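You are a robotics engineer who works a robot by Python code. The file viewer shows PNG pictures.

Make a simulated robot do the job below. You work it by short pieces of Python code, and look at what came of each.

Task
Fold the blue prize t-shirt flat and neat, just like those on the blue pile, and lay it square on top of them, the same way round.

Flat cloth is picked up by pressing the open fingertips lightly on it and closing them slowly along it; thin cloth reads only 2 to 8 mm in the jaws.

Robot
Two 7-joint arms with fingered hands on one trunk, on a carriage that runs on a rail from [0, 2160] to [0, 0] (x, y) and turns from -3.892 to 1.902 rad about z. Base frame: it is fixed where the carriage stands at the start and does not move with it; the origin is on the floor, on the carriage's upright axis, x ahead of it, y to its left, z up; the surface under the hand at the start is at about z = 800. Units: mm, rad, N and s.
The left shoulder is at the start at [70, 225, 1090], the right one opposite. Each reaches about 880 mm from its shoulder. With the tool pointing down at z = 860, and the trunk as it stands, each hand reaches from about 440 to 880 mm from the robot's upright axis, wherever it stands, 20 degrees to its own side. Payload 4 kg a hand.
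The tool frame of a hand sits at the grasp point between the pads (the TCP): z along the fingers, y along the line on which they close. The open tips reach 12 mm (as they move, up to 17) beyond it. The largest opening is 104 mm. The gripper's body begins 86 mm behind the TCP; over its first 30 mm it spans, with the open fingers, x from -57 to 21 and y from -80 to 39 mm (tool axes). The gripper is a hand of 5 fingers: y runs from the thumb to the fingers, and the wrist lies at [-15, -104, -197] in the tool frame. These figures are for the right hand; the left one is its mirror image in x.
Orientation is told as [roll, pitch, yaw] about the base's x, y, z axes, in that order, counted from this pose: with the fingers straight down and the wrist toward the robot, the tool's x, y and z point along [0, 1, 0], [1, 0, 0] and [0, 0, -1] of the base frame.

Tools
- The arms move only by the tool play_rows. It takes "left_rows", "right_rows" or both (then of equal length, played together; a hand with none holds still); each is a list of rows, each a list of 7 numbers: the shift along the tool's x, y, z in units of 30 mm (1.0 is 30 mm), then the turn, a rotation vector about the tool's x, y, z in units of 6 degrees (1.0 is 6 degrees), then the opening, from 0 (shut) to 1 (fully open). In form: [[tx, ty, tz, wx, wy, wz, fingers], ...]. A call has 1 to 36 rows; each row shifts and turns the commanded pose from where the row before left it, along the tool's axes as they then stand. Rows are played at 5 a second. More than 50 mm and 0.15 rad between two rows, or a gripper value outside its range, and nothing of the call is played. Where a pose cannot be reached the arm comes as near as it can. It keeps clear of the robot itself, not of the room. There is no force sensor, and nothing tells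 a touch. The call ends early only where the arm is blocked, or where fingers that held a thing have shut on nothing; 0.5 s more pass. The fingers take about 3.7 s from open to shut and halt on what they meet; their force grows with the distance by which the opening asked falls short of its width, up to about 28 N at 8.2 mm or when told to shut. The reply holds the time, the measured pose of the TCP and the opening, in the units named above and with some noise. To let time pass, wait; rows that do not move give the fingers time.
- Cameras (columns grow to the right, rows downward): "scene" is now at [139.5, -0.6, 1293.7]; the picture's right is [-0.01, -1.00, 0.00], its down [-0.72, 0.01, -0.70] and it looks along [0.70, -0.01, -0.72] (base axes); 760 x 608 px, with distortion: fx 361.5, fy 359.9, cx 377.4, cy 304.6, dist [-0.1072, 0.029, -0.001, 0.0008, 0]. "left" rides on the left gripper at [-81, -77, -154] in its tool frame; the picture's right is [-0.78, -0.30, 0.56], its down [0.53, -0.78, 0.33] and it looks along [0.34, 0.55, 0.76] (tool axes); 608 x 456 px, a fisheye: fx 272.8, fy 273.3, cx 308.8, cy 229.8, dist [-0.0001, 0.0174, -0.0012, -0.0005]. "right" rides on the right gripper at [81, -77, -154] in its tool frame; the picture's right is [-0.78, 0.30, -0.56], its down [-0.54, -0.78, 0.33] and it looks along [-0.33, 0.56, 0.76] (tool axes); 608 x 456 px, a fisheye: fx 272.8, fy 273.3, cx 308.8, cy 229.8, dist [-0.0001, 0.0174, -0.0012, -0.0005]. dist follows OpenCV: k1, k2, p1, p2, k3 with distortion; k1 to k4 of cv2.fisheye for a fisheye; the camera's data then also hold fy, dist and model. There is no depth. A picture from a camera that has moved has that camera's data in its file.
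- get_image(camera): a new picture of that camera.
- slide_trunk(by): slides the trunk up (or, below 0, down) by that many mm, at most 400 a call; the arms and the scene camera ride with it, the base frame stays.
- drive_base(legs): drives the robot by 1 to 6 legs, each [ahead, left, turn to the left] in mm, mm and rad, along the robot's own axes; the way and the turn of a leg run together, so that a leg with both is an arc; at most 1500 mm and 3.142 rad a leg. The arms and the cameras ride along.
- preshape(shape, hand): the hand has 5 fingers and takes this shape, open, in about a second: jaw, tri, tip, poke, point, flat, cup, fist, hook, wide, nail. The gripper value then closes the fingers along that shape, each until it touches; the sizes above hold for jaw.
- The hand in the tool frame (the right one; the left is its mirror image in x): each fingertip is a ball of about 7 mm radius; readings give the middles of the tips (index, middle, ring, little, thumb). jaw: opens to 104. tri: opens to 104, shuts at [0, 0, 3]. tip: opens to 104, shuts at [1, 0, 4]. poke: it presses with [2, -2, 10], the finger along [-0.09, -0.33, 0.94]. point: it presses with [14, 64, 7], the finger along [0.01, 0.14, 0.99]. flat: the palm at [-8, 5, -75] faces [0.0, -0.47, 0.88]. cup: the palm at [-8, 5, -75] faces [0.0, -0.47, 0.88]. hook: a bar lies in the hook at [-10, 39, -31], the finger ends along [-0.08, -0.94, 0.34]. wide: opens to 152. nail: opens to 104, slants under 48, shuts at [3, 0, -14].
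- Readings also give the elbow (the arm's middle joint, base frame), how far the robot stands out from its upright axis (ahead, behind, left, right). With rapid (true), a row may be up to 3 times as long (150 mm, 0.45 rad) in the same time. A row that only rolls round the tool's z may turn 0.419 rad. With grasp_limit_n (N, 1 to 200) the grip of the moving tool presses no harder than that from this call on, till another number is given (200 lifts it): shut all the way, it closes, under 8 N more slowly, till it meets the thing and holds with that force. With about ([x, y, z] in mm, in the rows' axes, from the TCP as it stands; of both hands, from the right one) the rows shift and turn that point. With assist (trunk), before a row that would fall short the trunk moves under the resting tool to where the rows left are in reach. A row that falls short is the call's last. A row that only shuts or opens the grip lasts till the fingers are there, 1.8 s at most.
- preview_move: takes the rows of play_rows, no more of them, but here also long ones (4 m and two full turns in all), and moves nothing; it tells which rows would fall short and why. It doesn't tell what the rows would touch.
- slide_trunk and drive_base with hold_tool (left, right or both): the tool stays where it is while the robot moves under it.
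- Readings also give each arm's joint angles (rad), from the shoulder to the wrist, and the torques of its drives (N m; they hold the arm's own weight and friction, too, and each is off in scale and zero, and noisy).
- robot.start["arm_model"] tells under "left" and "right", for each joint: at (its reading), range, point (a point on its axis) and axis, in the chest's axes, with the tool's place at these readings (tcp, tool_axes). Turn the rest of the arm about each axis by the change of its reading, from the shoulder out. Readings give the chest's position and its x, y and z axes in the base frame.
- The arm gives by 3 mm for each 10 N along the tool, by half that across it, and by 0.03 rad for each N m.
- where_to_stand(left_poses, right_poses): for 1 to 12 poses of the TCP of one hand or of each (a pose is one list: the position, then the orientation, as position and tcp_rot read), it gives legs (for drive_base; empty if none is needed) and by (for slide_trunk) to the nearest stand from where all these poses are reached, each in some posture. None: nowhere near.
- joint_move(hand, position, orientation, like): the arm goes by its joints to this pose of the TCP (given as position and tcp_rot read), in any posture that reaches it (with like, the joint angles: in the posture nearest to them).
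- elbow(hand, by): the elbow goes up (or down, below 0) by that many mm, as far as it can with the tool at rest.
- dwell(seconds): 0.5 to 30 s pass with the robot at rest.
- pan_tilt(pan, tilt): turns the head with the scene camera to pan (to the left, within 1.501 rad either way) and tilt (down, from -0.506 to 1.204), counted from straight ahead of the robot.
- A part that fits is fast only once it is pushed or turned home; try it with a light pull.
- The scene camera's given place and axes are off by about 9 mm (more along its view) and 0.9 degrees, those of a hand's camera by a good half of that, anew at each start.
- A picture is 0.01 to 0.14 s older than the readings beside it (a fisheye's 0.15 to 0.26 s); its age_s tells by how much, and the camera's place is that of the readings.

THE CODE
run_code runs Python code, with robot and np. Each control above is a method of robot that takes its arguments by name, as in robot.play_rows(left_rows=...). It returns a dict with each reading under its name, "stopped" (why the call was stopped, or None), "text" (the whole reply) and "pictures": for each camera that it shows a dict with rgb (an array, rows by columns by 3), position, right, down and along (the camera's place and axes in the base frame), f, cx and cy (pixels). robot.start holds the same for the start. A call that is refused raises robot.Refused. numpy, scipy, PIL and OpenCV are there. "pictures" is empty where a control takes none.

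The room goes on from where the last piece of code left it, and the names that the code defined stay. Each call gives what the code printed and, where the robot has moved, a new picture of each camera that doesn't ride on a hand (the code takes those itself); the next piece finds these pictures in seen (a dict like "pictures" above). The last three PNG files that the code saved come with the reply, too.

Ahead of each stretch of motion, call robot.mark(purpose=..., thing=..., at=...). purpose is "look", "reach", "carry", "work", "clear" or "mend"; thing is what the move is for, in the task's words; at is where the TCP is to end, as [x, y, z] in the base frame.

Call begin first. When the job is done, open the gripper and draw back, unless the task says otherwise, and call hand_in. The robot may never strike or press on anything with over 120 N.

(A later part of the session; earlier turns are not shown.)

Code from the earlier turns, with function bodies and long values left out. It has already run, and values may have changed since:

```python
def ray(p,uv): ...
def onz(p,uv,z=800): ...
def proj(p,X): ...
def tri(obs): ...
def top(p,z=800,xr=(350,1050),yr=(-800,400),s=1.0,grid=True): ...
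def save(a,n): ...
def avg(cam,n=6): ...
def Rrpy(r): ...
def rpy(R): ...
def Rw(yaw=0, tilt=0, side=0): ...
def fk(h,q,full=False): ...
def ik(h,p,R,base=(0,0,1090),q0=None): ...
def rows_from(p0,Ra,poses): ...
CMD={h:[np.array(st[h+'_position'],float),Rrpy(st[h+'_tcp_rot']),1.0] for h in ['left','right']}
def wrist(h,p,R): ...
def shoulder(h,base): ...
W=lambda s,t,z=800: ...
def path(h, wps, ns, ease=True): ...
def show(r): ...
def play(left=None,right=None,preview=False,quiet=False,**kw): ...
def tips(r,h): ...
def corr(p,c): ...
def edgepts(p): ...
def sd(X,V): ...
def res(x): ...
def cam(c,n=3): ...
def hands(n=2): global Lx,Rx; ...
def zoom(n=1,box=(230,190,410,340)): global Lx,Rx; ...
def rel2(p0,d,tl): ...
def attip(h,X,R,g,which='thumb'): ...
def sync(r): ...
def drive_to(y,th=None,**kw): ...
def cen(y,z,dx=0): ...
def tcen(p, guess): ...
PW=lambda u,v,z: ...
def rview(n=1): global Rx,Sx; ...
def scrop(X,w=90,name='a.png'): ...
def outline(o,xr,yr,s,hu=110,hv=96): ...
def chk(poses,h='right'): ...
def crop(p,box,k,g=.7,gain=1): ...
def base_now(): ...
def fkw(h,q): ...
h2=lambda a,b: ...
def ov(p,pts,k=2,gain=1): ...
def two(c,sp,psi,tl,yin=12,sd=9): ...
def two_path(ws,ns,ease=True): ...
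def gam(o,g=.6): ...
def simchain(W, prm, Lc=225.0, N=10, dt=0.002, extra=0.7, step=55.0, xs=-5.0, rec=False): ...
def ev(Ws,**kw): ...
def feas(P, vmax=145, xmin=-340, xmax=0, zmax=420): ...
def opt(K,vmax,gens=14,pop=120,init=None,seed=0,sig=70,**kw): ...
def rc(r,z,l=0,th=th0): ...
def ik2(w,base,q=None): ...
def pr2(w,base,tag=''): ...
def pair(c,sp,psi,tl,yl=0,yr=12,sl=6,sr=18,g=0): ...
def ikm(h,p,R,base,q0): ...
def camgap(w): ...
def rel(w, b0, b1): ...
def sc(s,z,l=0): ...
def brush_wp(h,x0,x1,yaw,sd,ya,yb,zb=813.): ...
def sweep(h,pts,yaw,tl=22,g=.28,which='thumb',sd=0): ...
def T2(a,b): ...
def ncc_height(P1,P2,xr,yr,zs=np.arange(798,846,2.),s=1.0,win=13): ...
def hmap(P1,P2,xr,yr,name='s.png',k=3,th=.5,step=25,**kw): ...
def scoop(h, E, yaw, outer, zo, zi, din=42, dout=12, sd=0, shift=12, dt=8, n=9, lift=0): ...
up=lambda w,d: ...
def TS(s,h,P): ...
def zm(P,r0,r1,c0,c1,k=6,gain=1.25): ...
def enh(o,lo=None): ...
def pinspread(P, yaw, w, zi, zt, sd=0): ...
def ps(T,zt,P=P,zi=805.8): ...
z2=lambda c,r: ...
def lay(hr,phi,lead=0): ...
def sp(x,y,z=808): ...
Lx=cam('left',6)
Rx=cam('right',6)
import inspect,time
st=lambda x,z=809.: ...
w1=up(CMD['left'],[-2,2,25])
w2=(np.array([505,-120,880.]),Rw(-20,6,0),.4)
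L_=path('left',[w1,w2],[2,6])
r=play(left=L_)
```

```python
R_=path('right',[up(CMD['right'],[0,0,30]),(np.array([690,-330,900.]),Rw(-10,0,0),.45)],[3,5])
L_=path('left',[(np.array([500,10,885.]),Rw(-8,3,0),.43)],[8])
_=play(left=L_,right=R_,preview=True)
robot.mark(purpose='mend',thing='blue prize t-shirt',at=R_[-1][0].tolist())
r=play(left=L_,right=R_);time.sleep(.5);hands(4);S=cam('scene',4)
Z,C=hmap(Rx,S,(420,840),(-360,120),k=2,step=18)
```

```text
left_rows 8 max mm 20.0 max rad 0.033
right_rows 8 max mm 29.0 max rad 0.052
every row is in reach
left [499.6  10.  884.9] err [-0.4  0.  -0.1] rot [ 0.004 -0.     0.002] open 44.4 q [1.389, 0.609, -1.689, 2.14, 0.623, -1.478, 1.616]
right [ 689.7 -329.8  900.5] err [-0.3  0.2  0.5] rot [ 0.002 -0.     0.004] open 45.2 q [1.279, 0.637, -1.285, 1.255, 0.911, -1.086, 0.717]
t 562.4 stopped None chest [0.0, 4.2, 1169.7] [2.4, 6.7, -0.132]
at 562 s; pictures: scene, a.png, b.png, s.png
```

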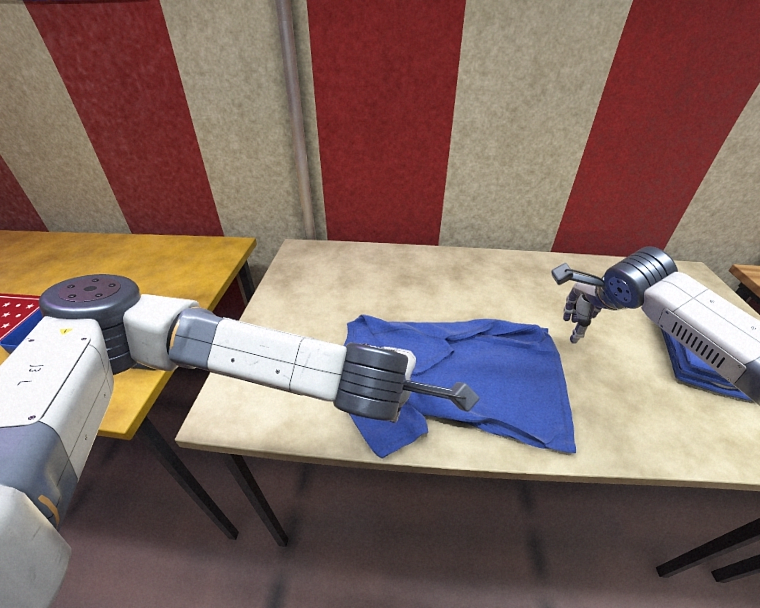

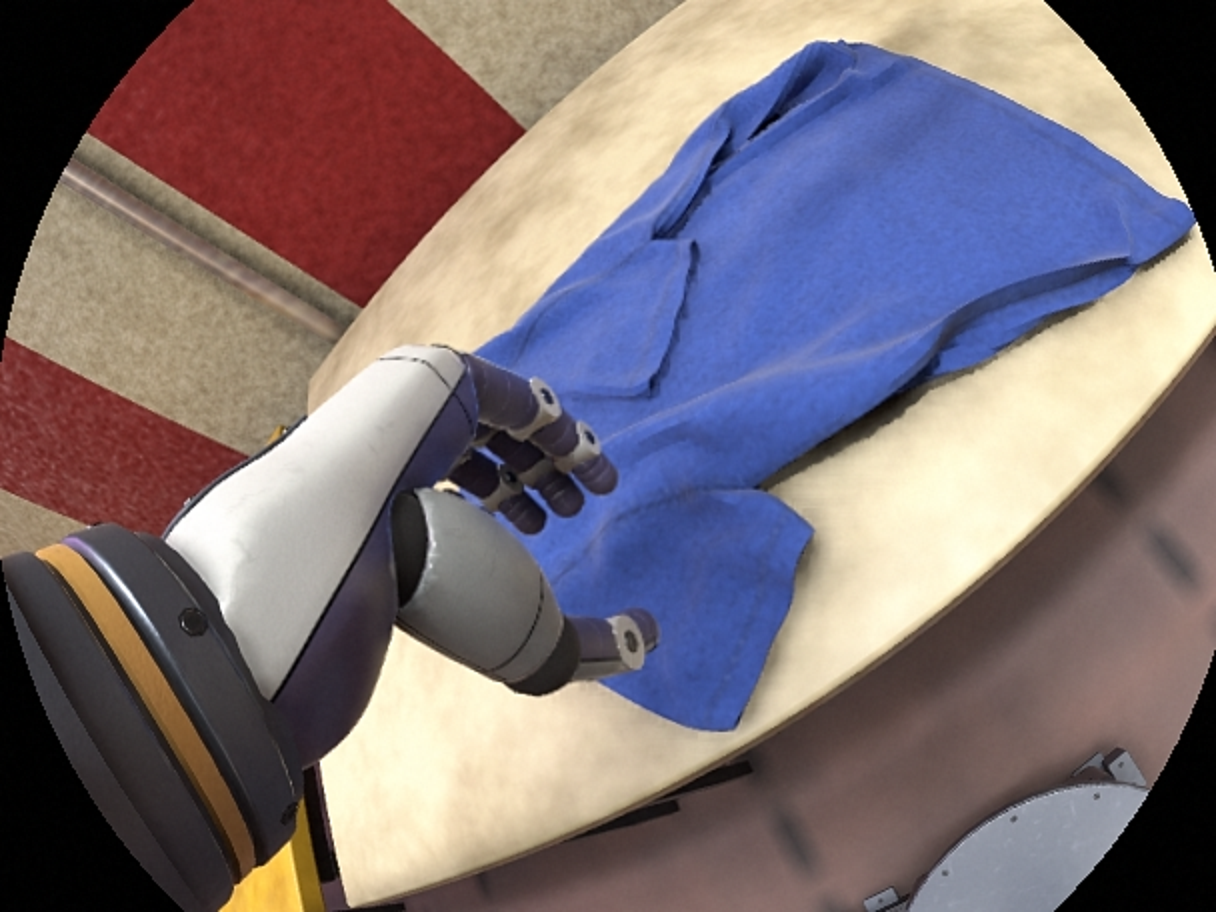

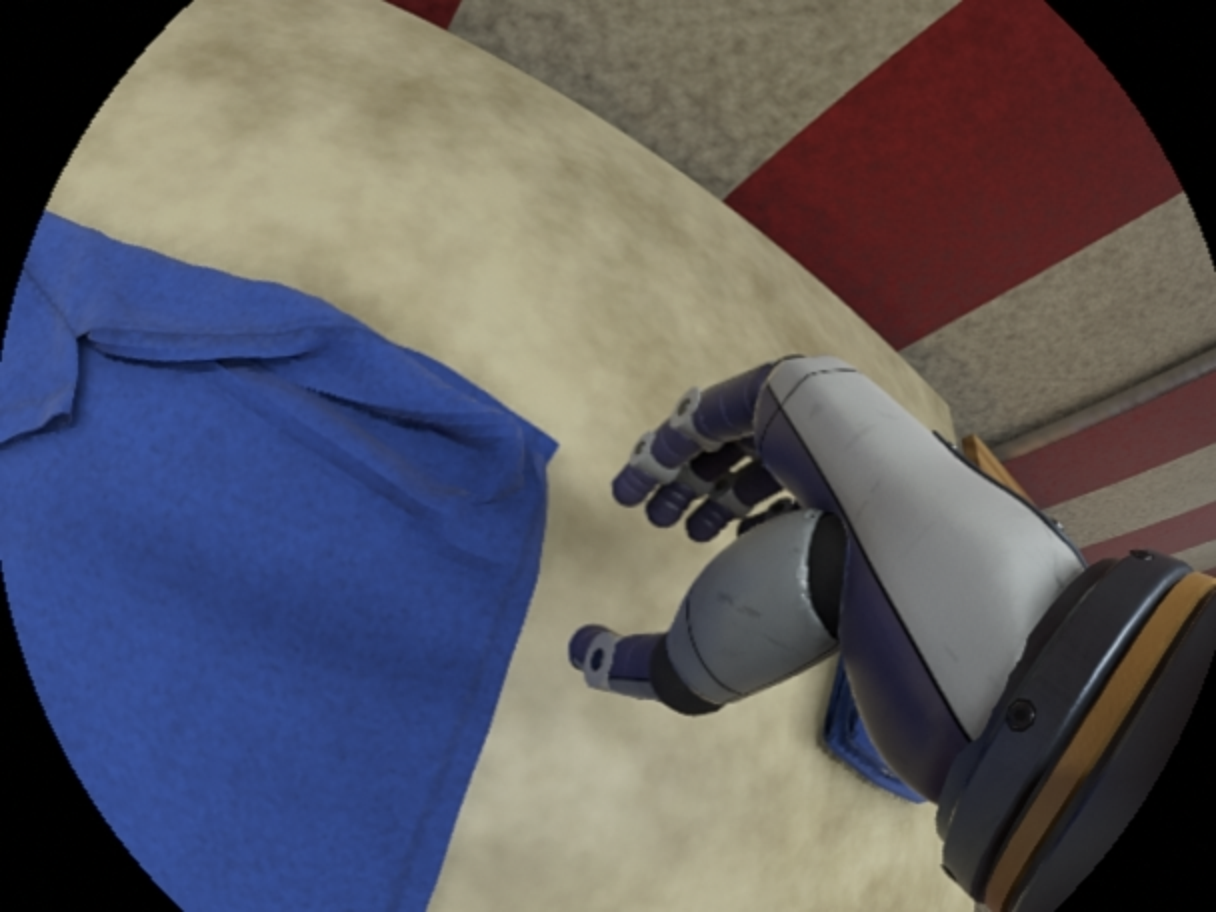

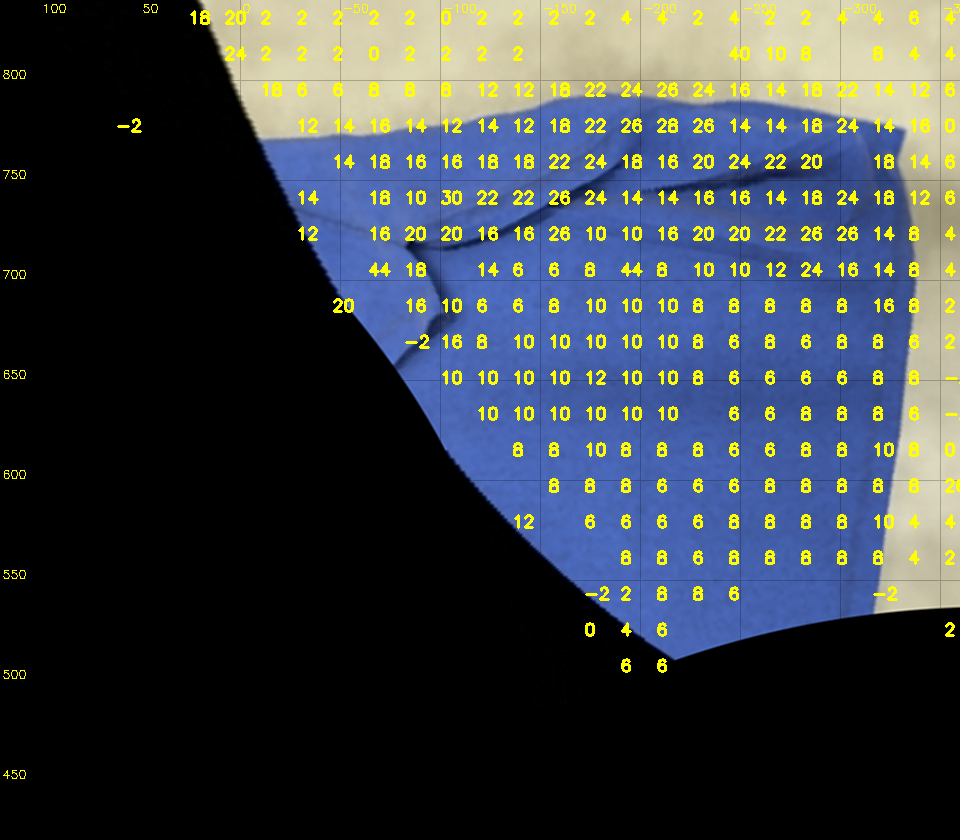

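```python
hands(8);S=cam('scene',8)
save(zm(Rx,130,290,110,300,7,1.9),'b.png');save(zm(Lx,10,110,330,470,9,1.1),'a.png');save(zm(S,305,360,460,565,12,1.35),'s.png')
```

```text
at 562 s; pictures: b.png, a.png, s.png
```

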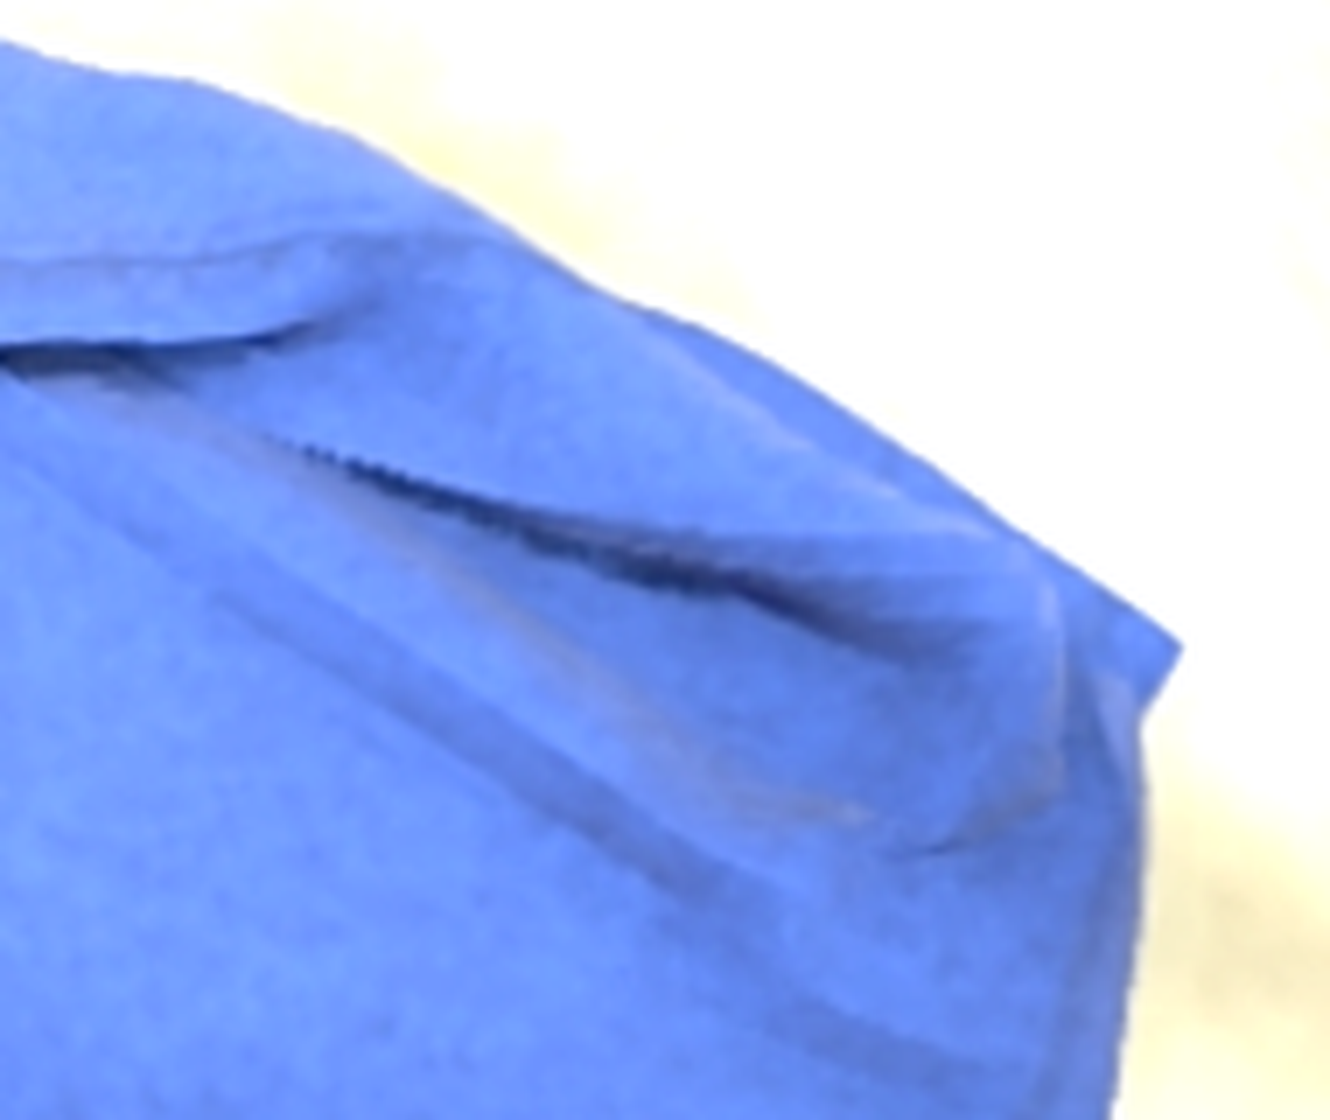

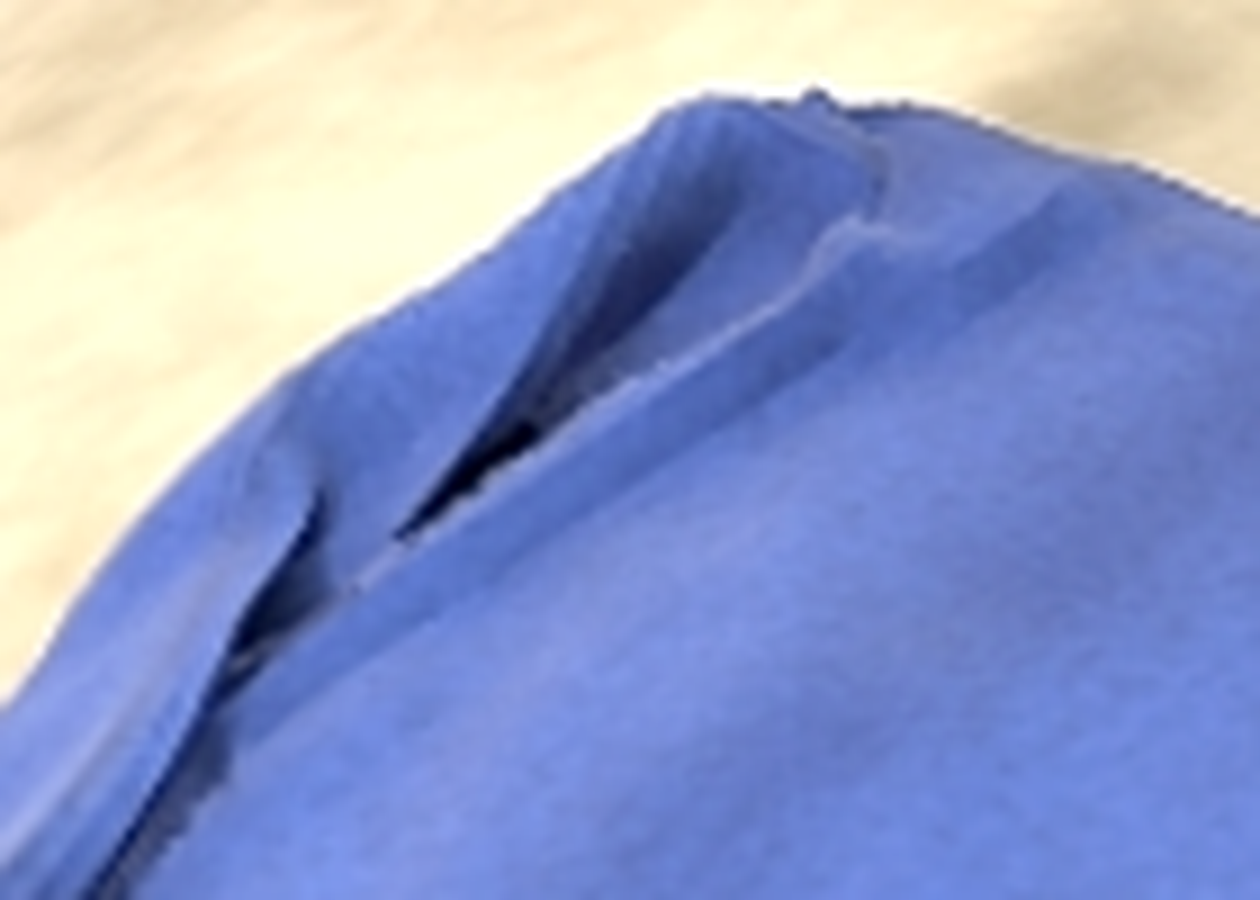

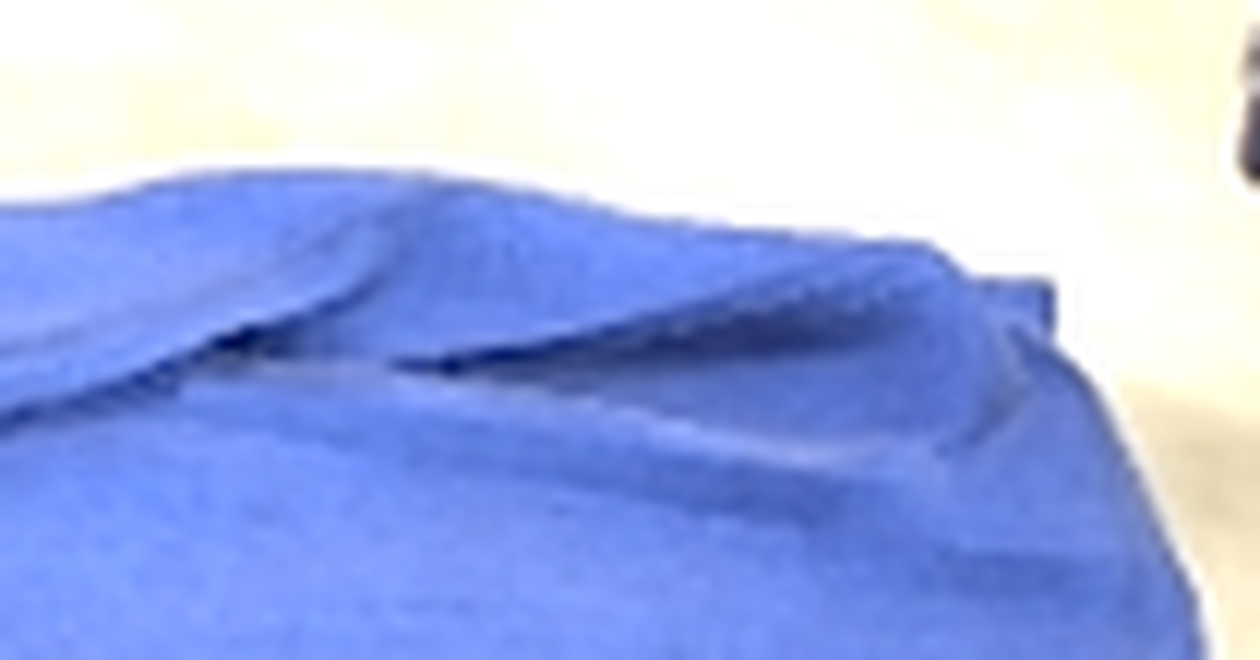

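```python
def T3(r_,l_,s_):
    obs=[]
    if r_: obs.append((Rx,[r_]))
    if l_: obs.append((Lx,[l_]))
    if s_: obs.append((S,[s_]))
    X,e=tri(obs);return X.round(1),np.round(e,1)
rz=lambda u,v:(110+u/7-.5,130+v/7-.5);lz=lambda u,v:(330+u/9-.5,10+v/9-.5);sz=lambda u,v:(460+u/12-.5,305+v/12-.5)
print('peak',T3(rz(1020,552),lz(715,97),sz(925,247)))
print('wave',T3(rz(870,815),lz(855,225),sz(915,450)))
print('corner',T3(rz(1183,648),lz(818,90),sz(1055,280)))
print('valley',T3(rz(960,660),lz(745,190),sz(915,345)))
Z,C=hmap(Rx,Lx,(690,810),(-350,-160),k=6,step=8)
```

```text
peak (array([ 765.6, -299.4,  829.1]), array([2. , 2.7, 0.8]))
wave (array([ 727.8, -292.7,  813.2]), array([0.6, 0.5, 0.2]))
corner (array([ 776.4, -332.4,  810.9]), array([1.2, 1.1, 1.9]))
valley (array([ 757.5, -298. ,  812.2]), array([1.1, 2.8, 1.9]))
at 562 s; pictures: s.png
```

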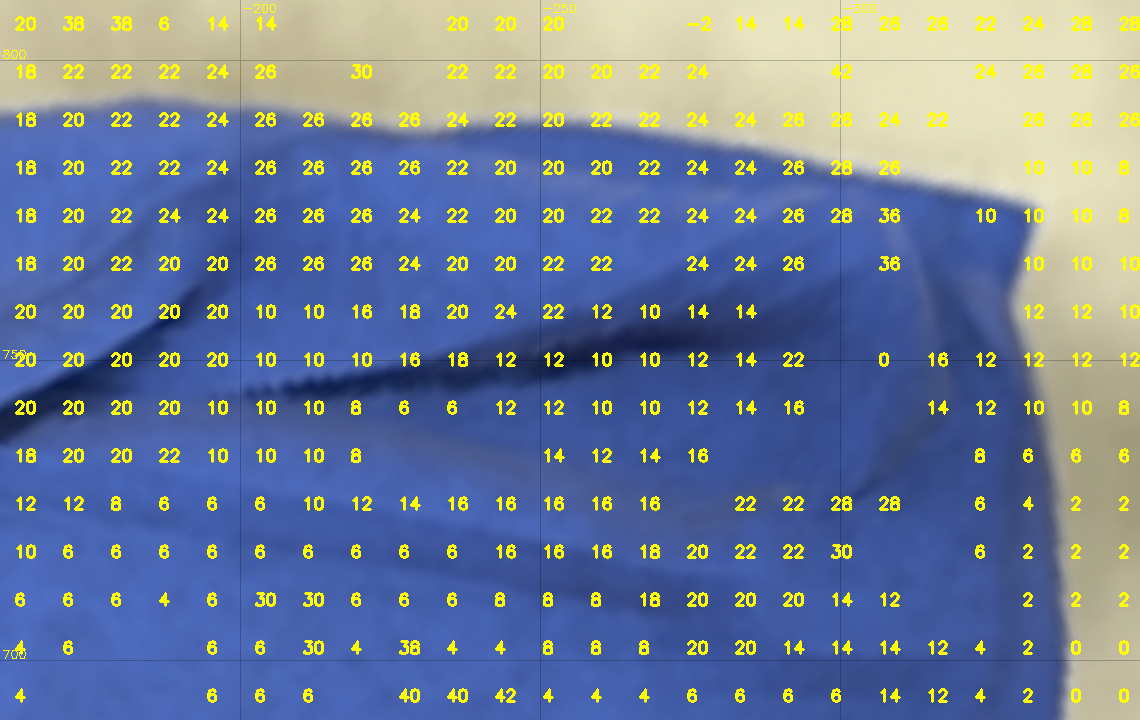

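```python
Rg=Rw(-8,0,0)
g0=(np.array([765,-289,821.5]),Rg,.33)
R_=path('right',[(np.array([755,-296,862.]),Rg,.35),g0],[4,4])
L_=path('left',[(np.array([660,-38,872.]),Rw(-8,5,0),.2),(np.array([703,-52,817.5]),Rw(-8,6,0),.12)],[5,4])
R_+=[R_[-1]]
n=7
R_+=[(g0[0]+[0,0,1.5*i/n],Rg,.33*(1-i/n)) for i in range(1,n+1)];R_+=[R_[-1]]
R_+=[up(R_[-1],[0,0,d]) for d in (5,14,25,35)]
L_+=[L_[-1]]*(len(R_)-len(L_))
print([round(camgap((a,b))) for a,b in zip(L_,R_)])
_=play(left=L_,right=R_,preview=True)
```

```text
[270, 243, 212, 185, 165, 149, 136, 129, 128, 128, 128, 128, 128, 128, 128, 128, 128, 129, 130, 133, 137]
left_rows 21 max mm 44.2 max rad 0.008
right_rows 21 max mm 25.9 max rad 0.011
every row is in reach
at 562 s; pictures: scene
```

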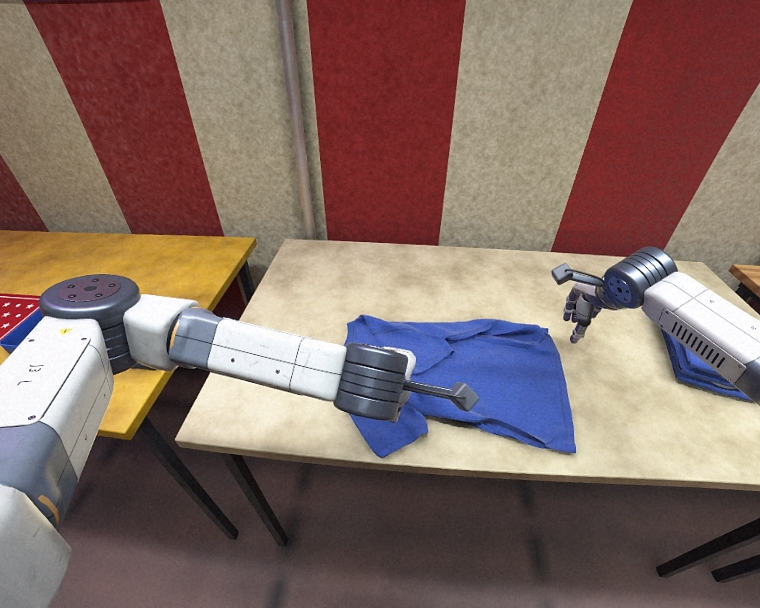

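```python
robot.mark(purpose='reach',thing='blue prize t-shirt',at=g0[0].tolist())
r=play(left=L_[:17],right=R_[:17],quiet=True)
robot.mark(purpose='work',thing='blue prize t-shirt',at=R_[-1][0].tolist())
r=play(right=R_[17:]);time.sleep(.5);hands(4)
```

```text
left [701.8 -51.8 817.6] err [-1.2  0.2  0.1] rot [ 0.004 -0.001 -0.001] open 12.5 q [1.319, 0.276, -1.681, 1.227, 0.654, -0.991, 1.288]
right [ 764.7 -288.8  858.1] err [-0.3  0.2  0.1] rot [-0.002 -0.002 -0.   ] open 4.1 q [1.302, 0.304, -1.312, 0.714, 0.969, -0.906, 0.513]
t 568.8 stopped None chest [-0.1, 4.2, 1169.6] [2.5, 6.7, -0.132]
at 569 s; pictures: scene, a.png, b.png
```

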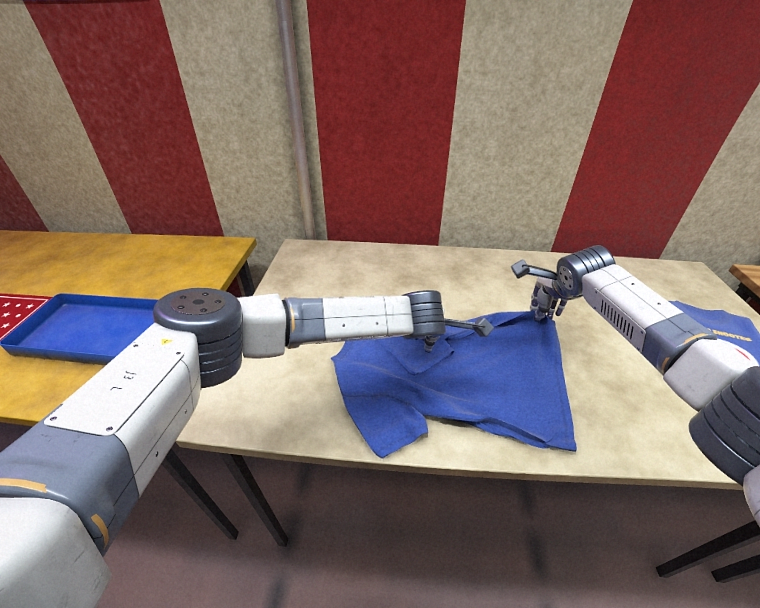

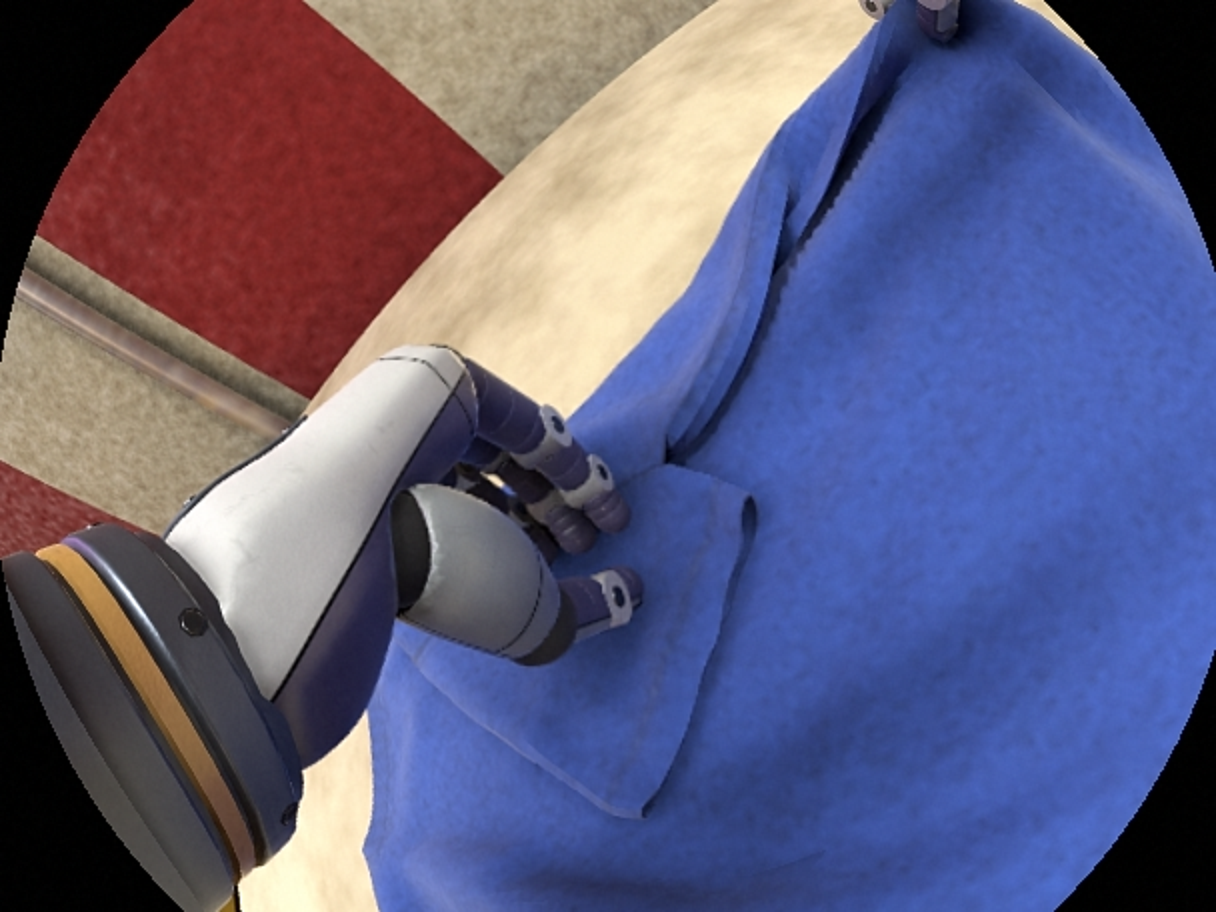

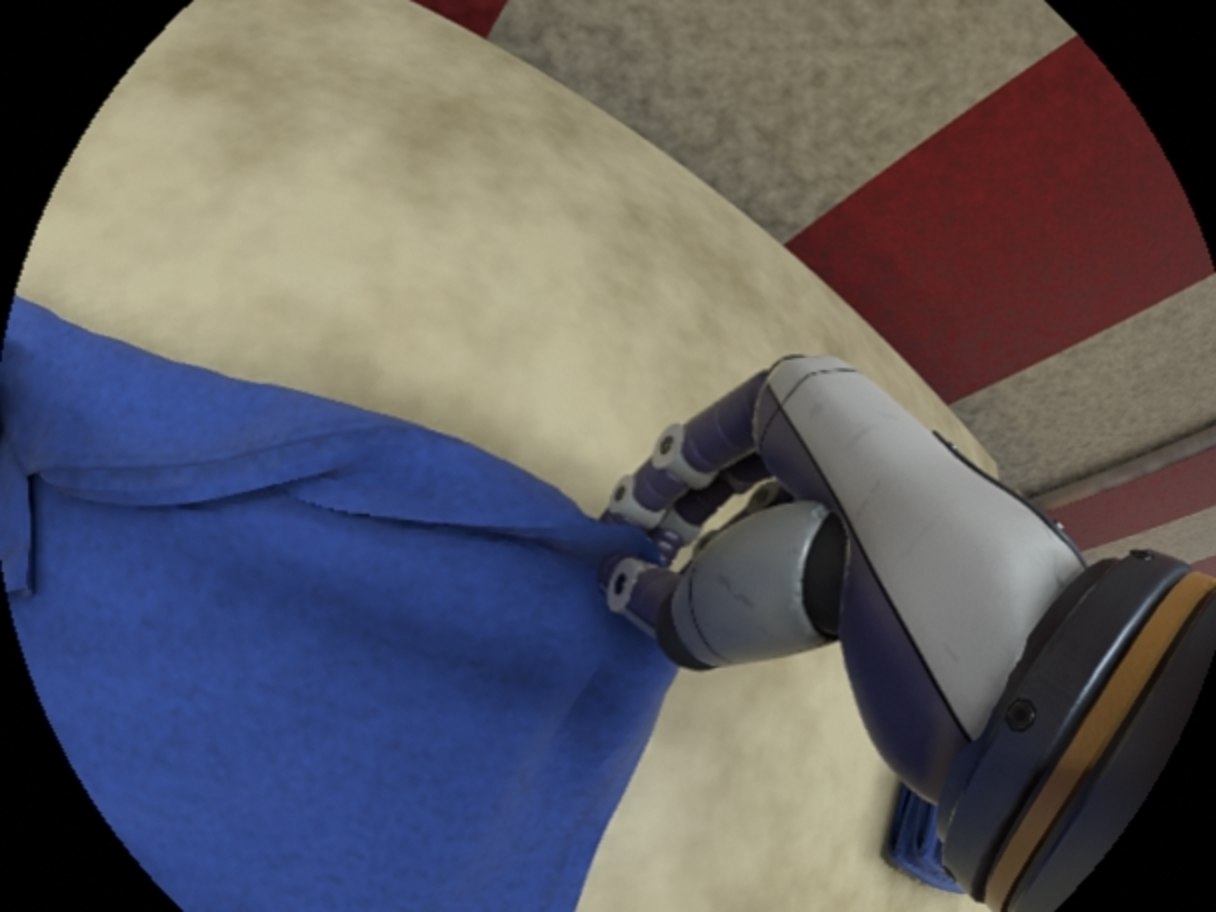

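```python
w=(np.array([706,-296,858.]),Rw(-10,-4,0),0)
R_=path('right',[(np.array([738,-292,868.]),Rw(-9,-2,0),0),w],[3,3])
robot.mark(purpose='work',thing='blue prize t-shirt',at=w[0].tolist())
r=play(right=R_);time.sleep(.5);hands(4)
Z,C=hmap(Rx,Lx,(640,840),(-350,-60),k=4,step=12)
```

```text
left [701.8 -51.8 817.6] err [-1.2  0.2  0.1] rot [ 0.004 -0.001 -0.001] open 12.5 q [1.319, 0.276, -1.681, 1.227, 0.654, -0.991, 1.288]
right [ 705.8 -295.9  858.7] err [-0.2  0.1  0.7] rot [-0.003 -0.003  0.004] open 4.1 q [1.26, 0.492, -1.312, 1.077, 0.92, -1.066, 0.695]
t 570.8 stopped None chest [-0.2, 4.1, 1169.6] [2.5, 6.7, -0.132]
at 571 s; pictures: scene, a.png, b.png, s.png
```

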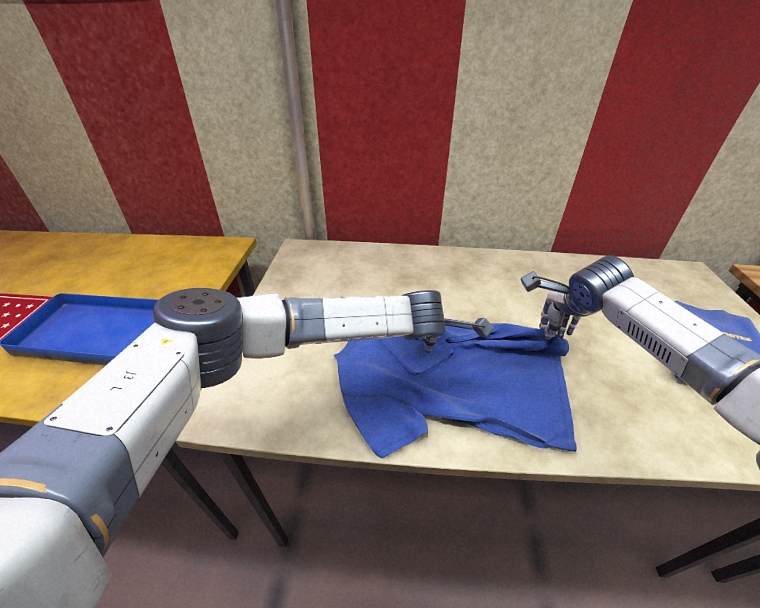

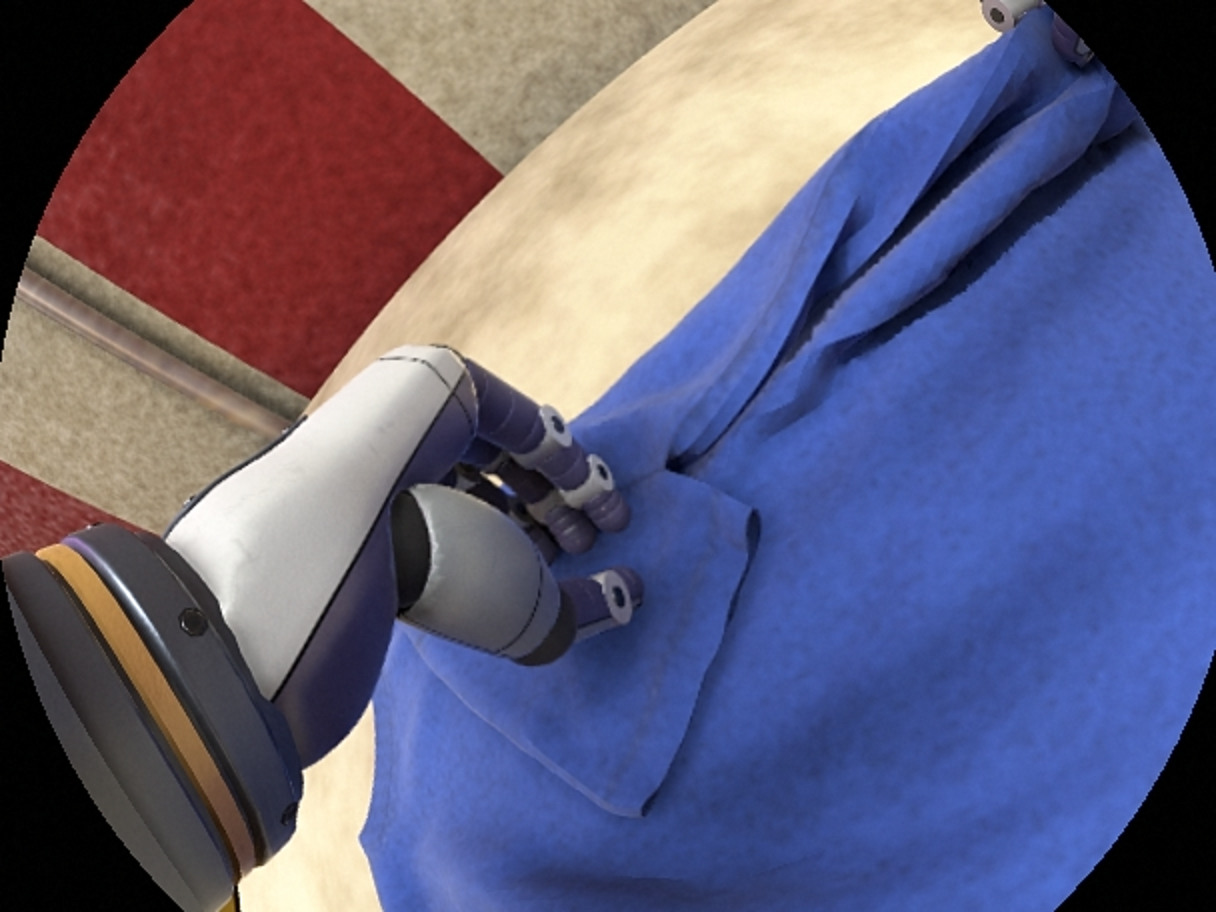

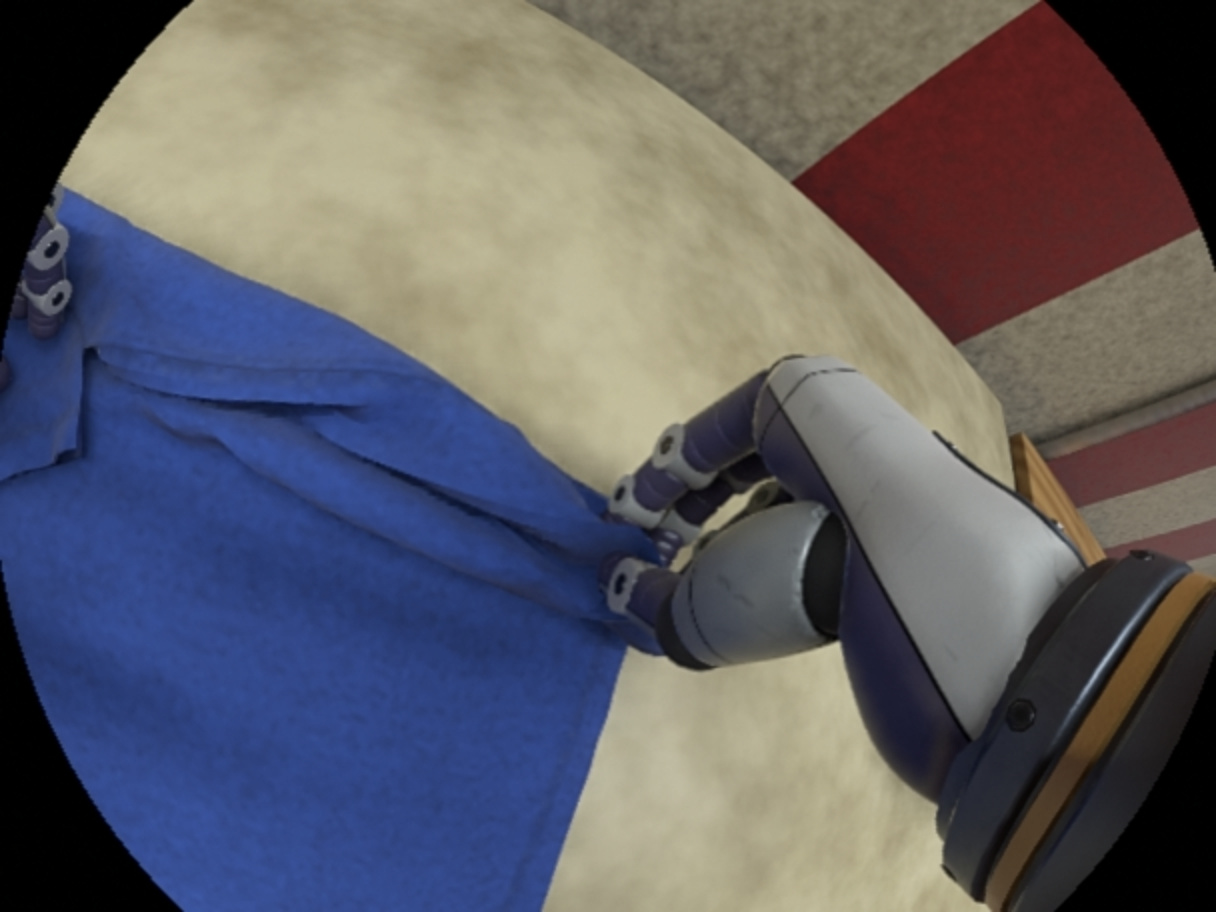

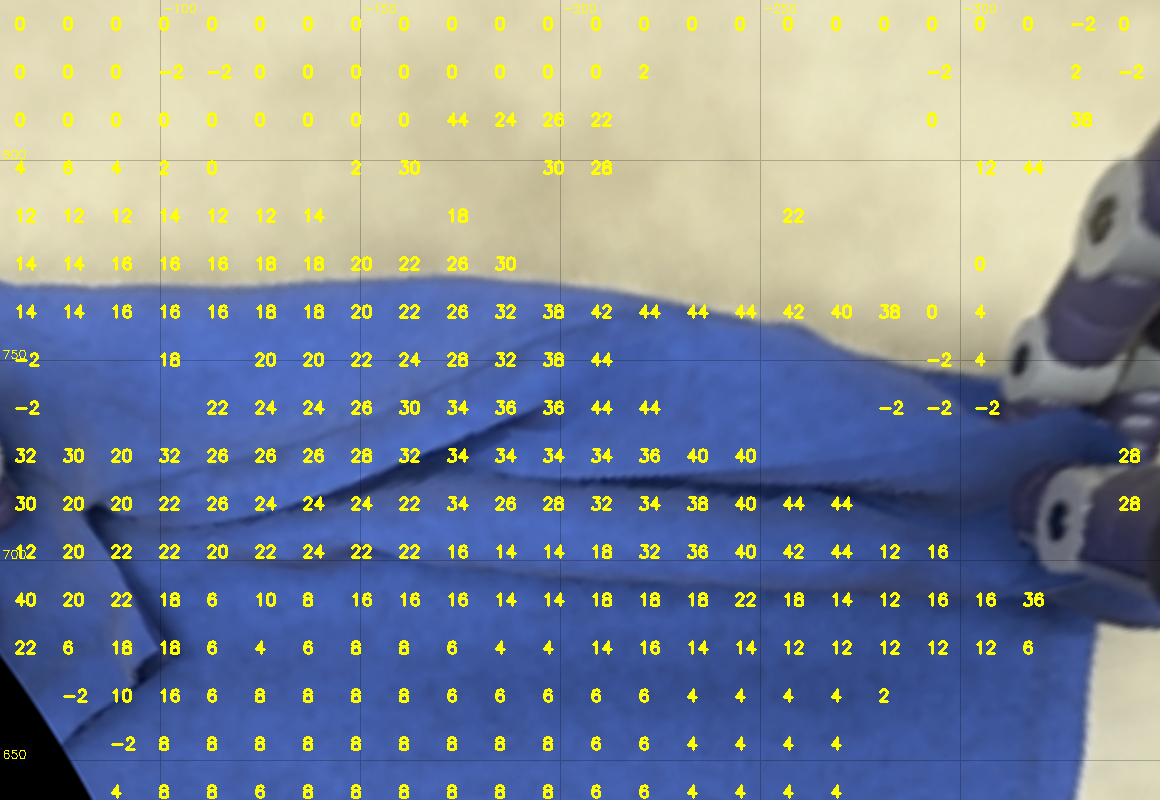

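```python
w=(np.array([655,-302,838.]),Rw(-14,-8,0),0)
R_=path('right',[(np.array([702,-296,884.]),Rw(-10,-4,0),0),(np.array([672,-300,866.]),Rw(-12,-6,0),0),w],[3,3,3])
print(chk(R_),[round(camgap((CMD['left'],b))) for b in R_])
robot.mark(purpose='work',thing='blue prize t-shirt',at=w[0].tolist())
r=play(right=R_);time.sleep(.5);hands(4)
Z,C=hmap(Rx,Lx,(600,800),(-350,-60),k=4,step=12)
```

```text
every row is in reach [119, 125, 128, 126, 119, 113, 107, 103, 101]
left [701.9 -51.8 817.4] err [-1.1  0.2 -0.1] rot [ 0.004 -0.001 -0.001] open 12.5 q [1.318, 0.276, -1.681, 1.225, 0.654, -0.99, 1.288]
right [ 655.3 -302.2  837.8] err [ 0.3 -0.2 -0.2] rot [-0.004 -0.001  0.006] open 4.1 q [1.213, 0.597, -1.332, 1.265, 0.908, -1.155, 0.84]
t 573.3 stopped None chest [0.1, 4.1, 1170.0] [2.5, 6.7, -0.132]
at 575 s; pictures: scene, a.png, b.png, s.png
```

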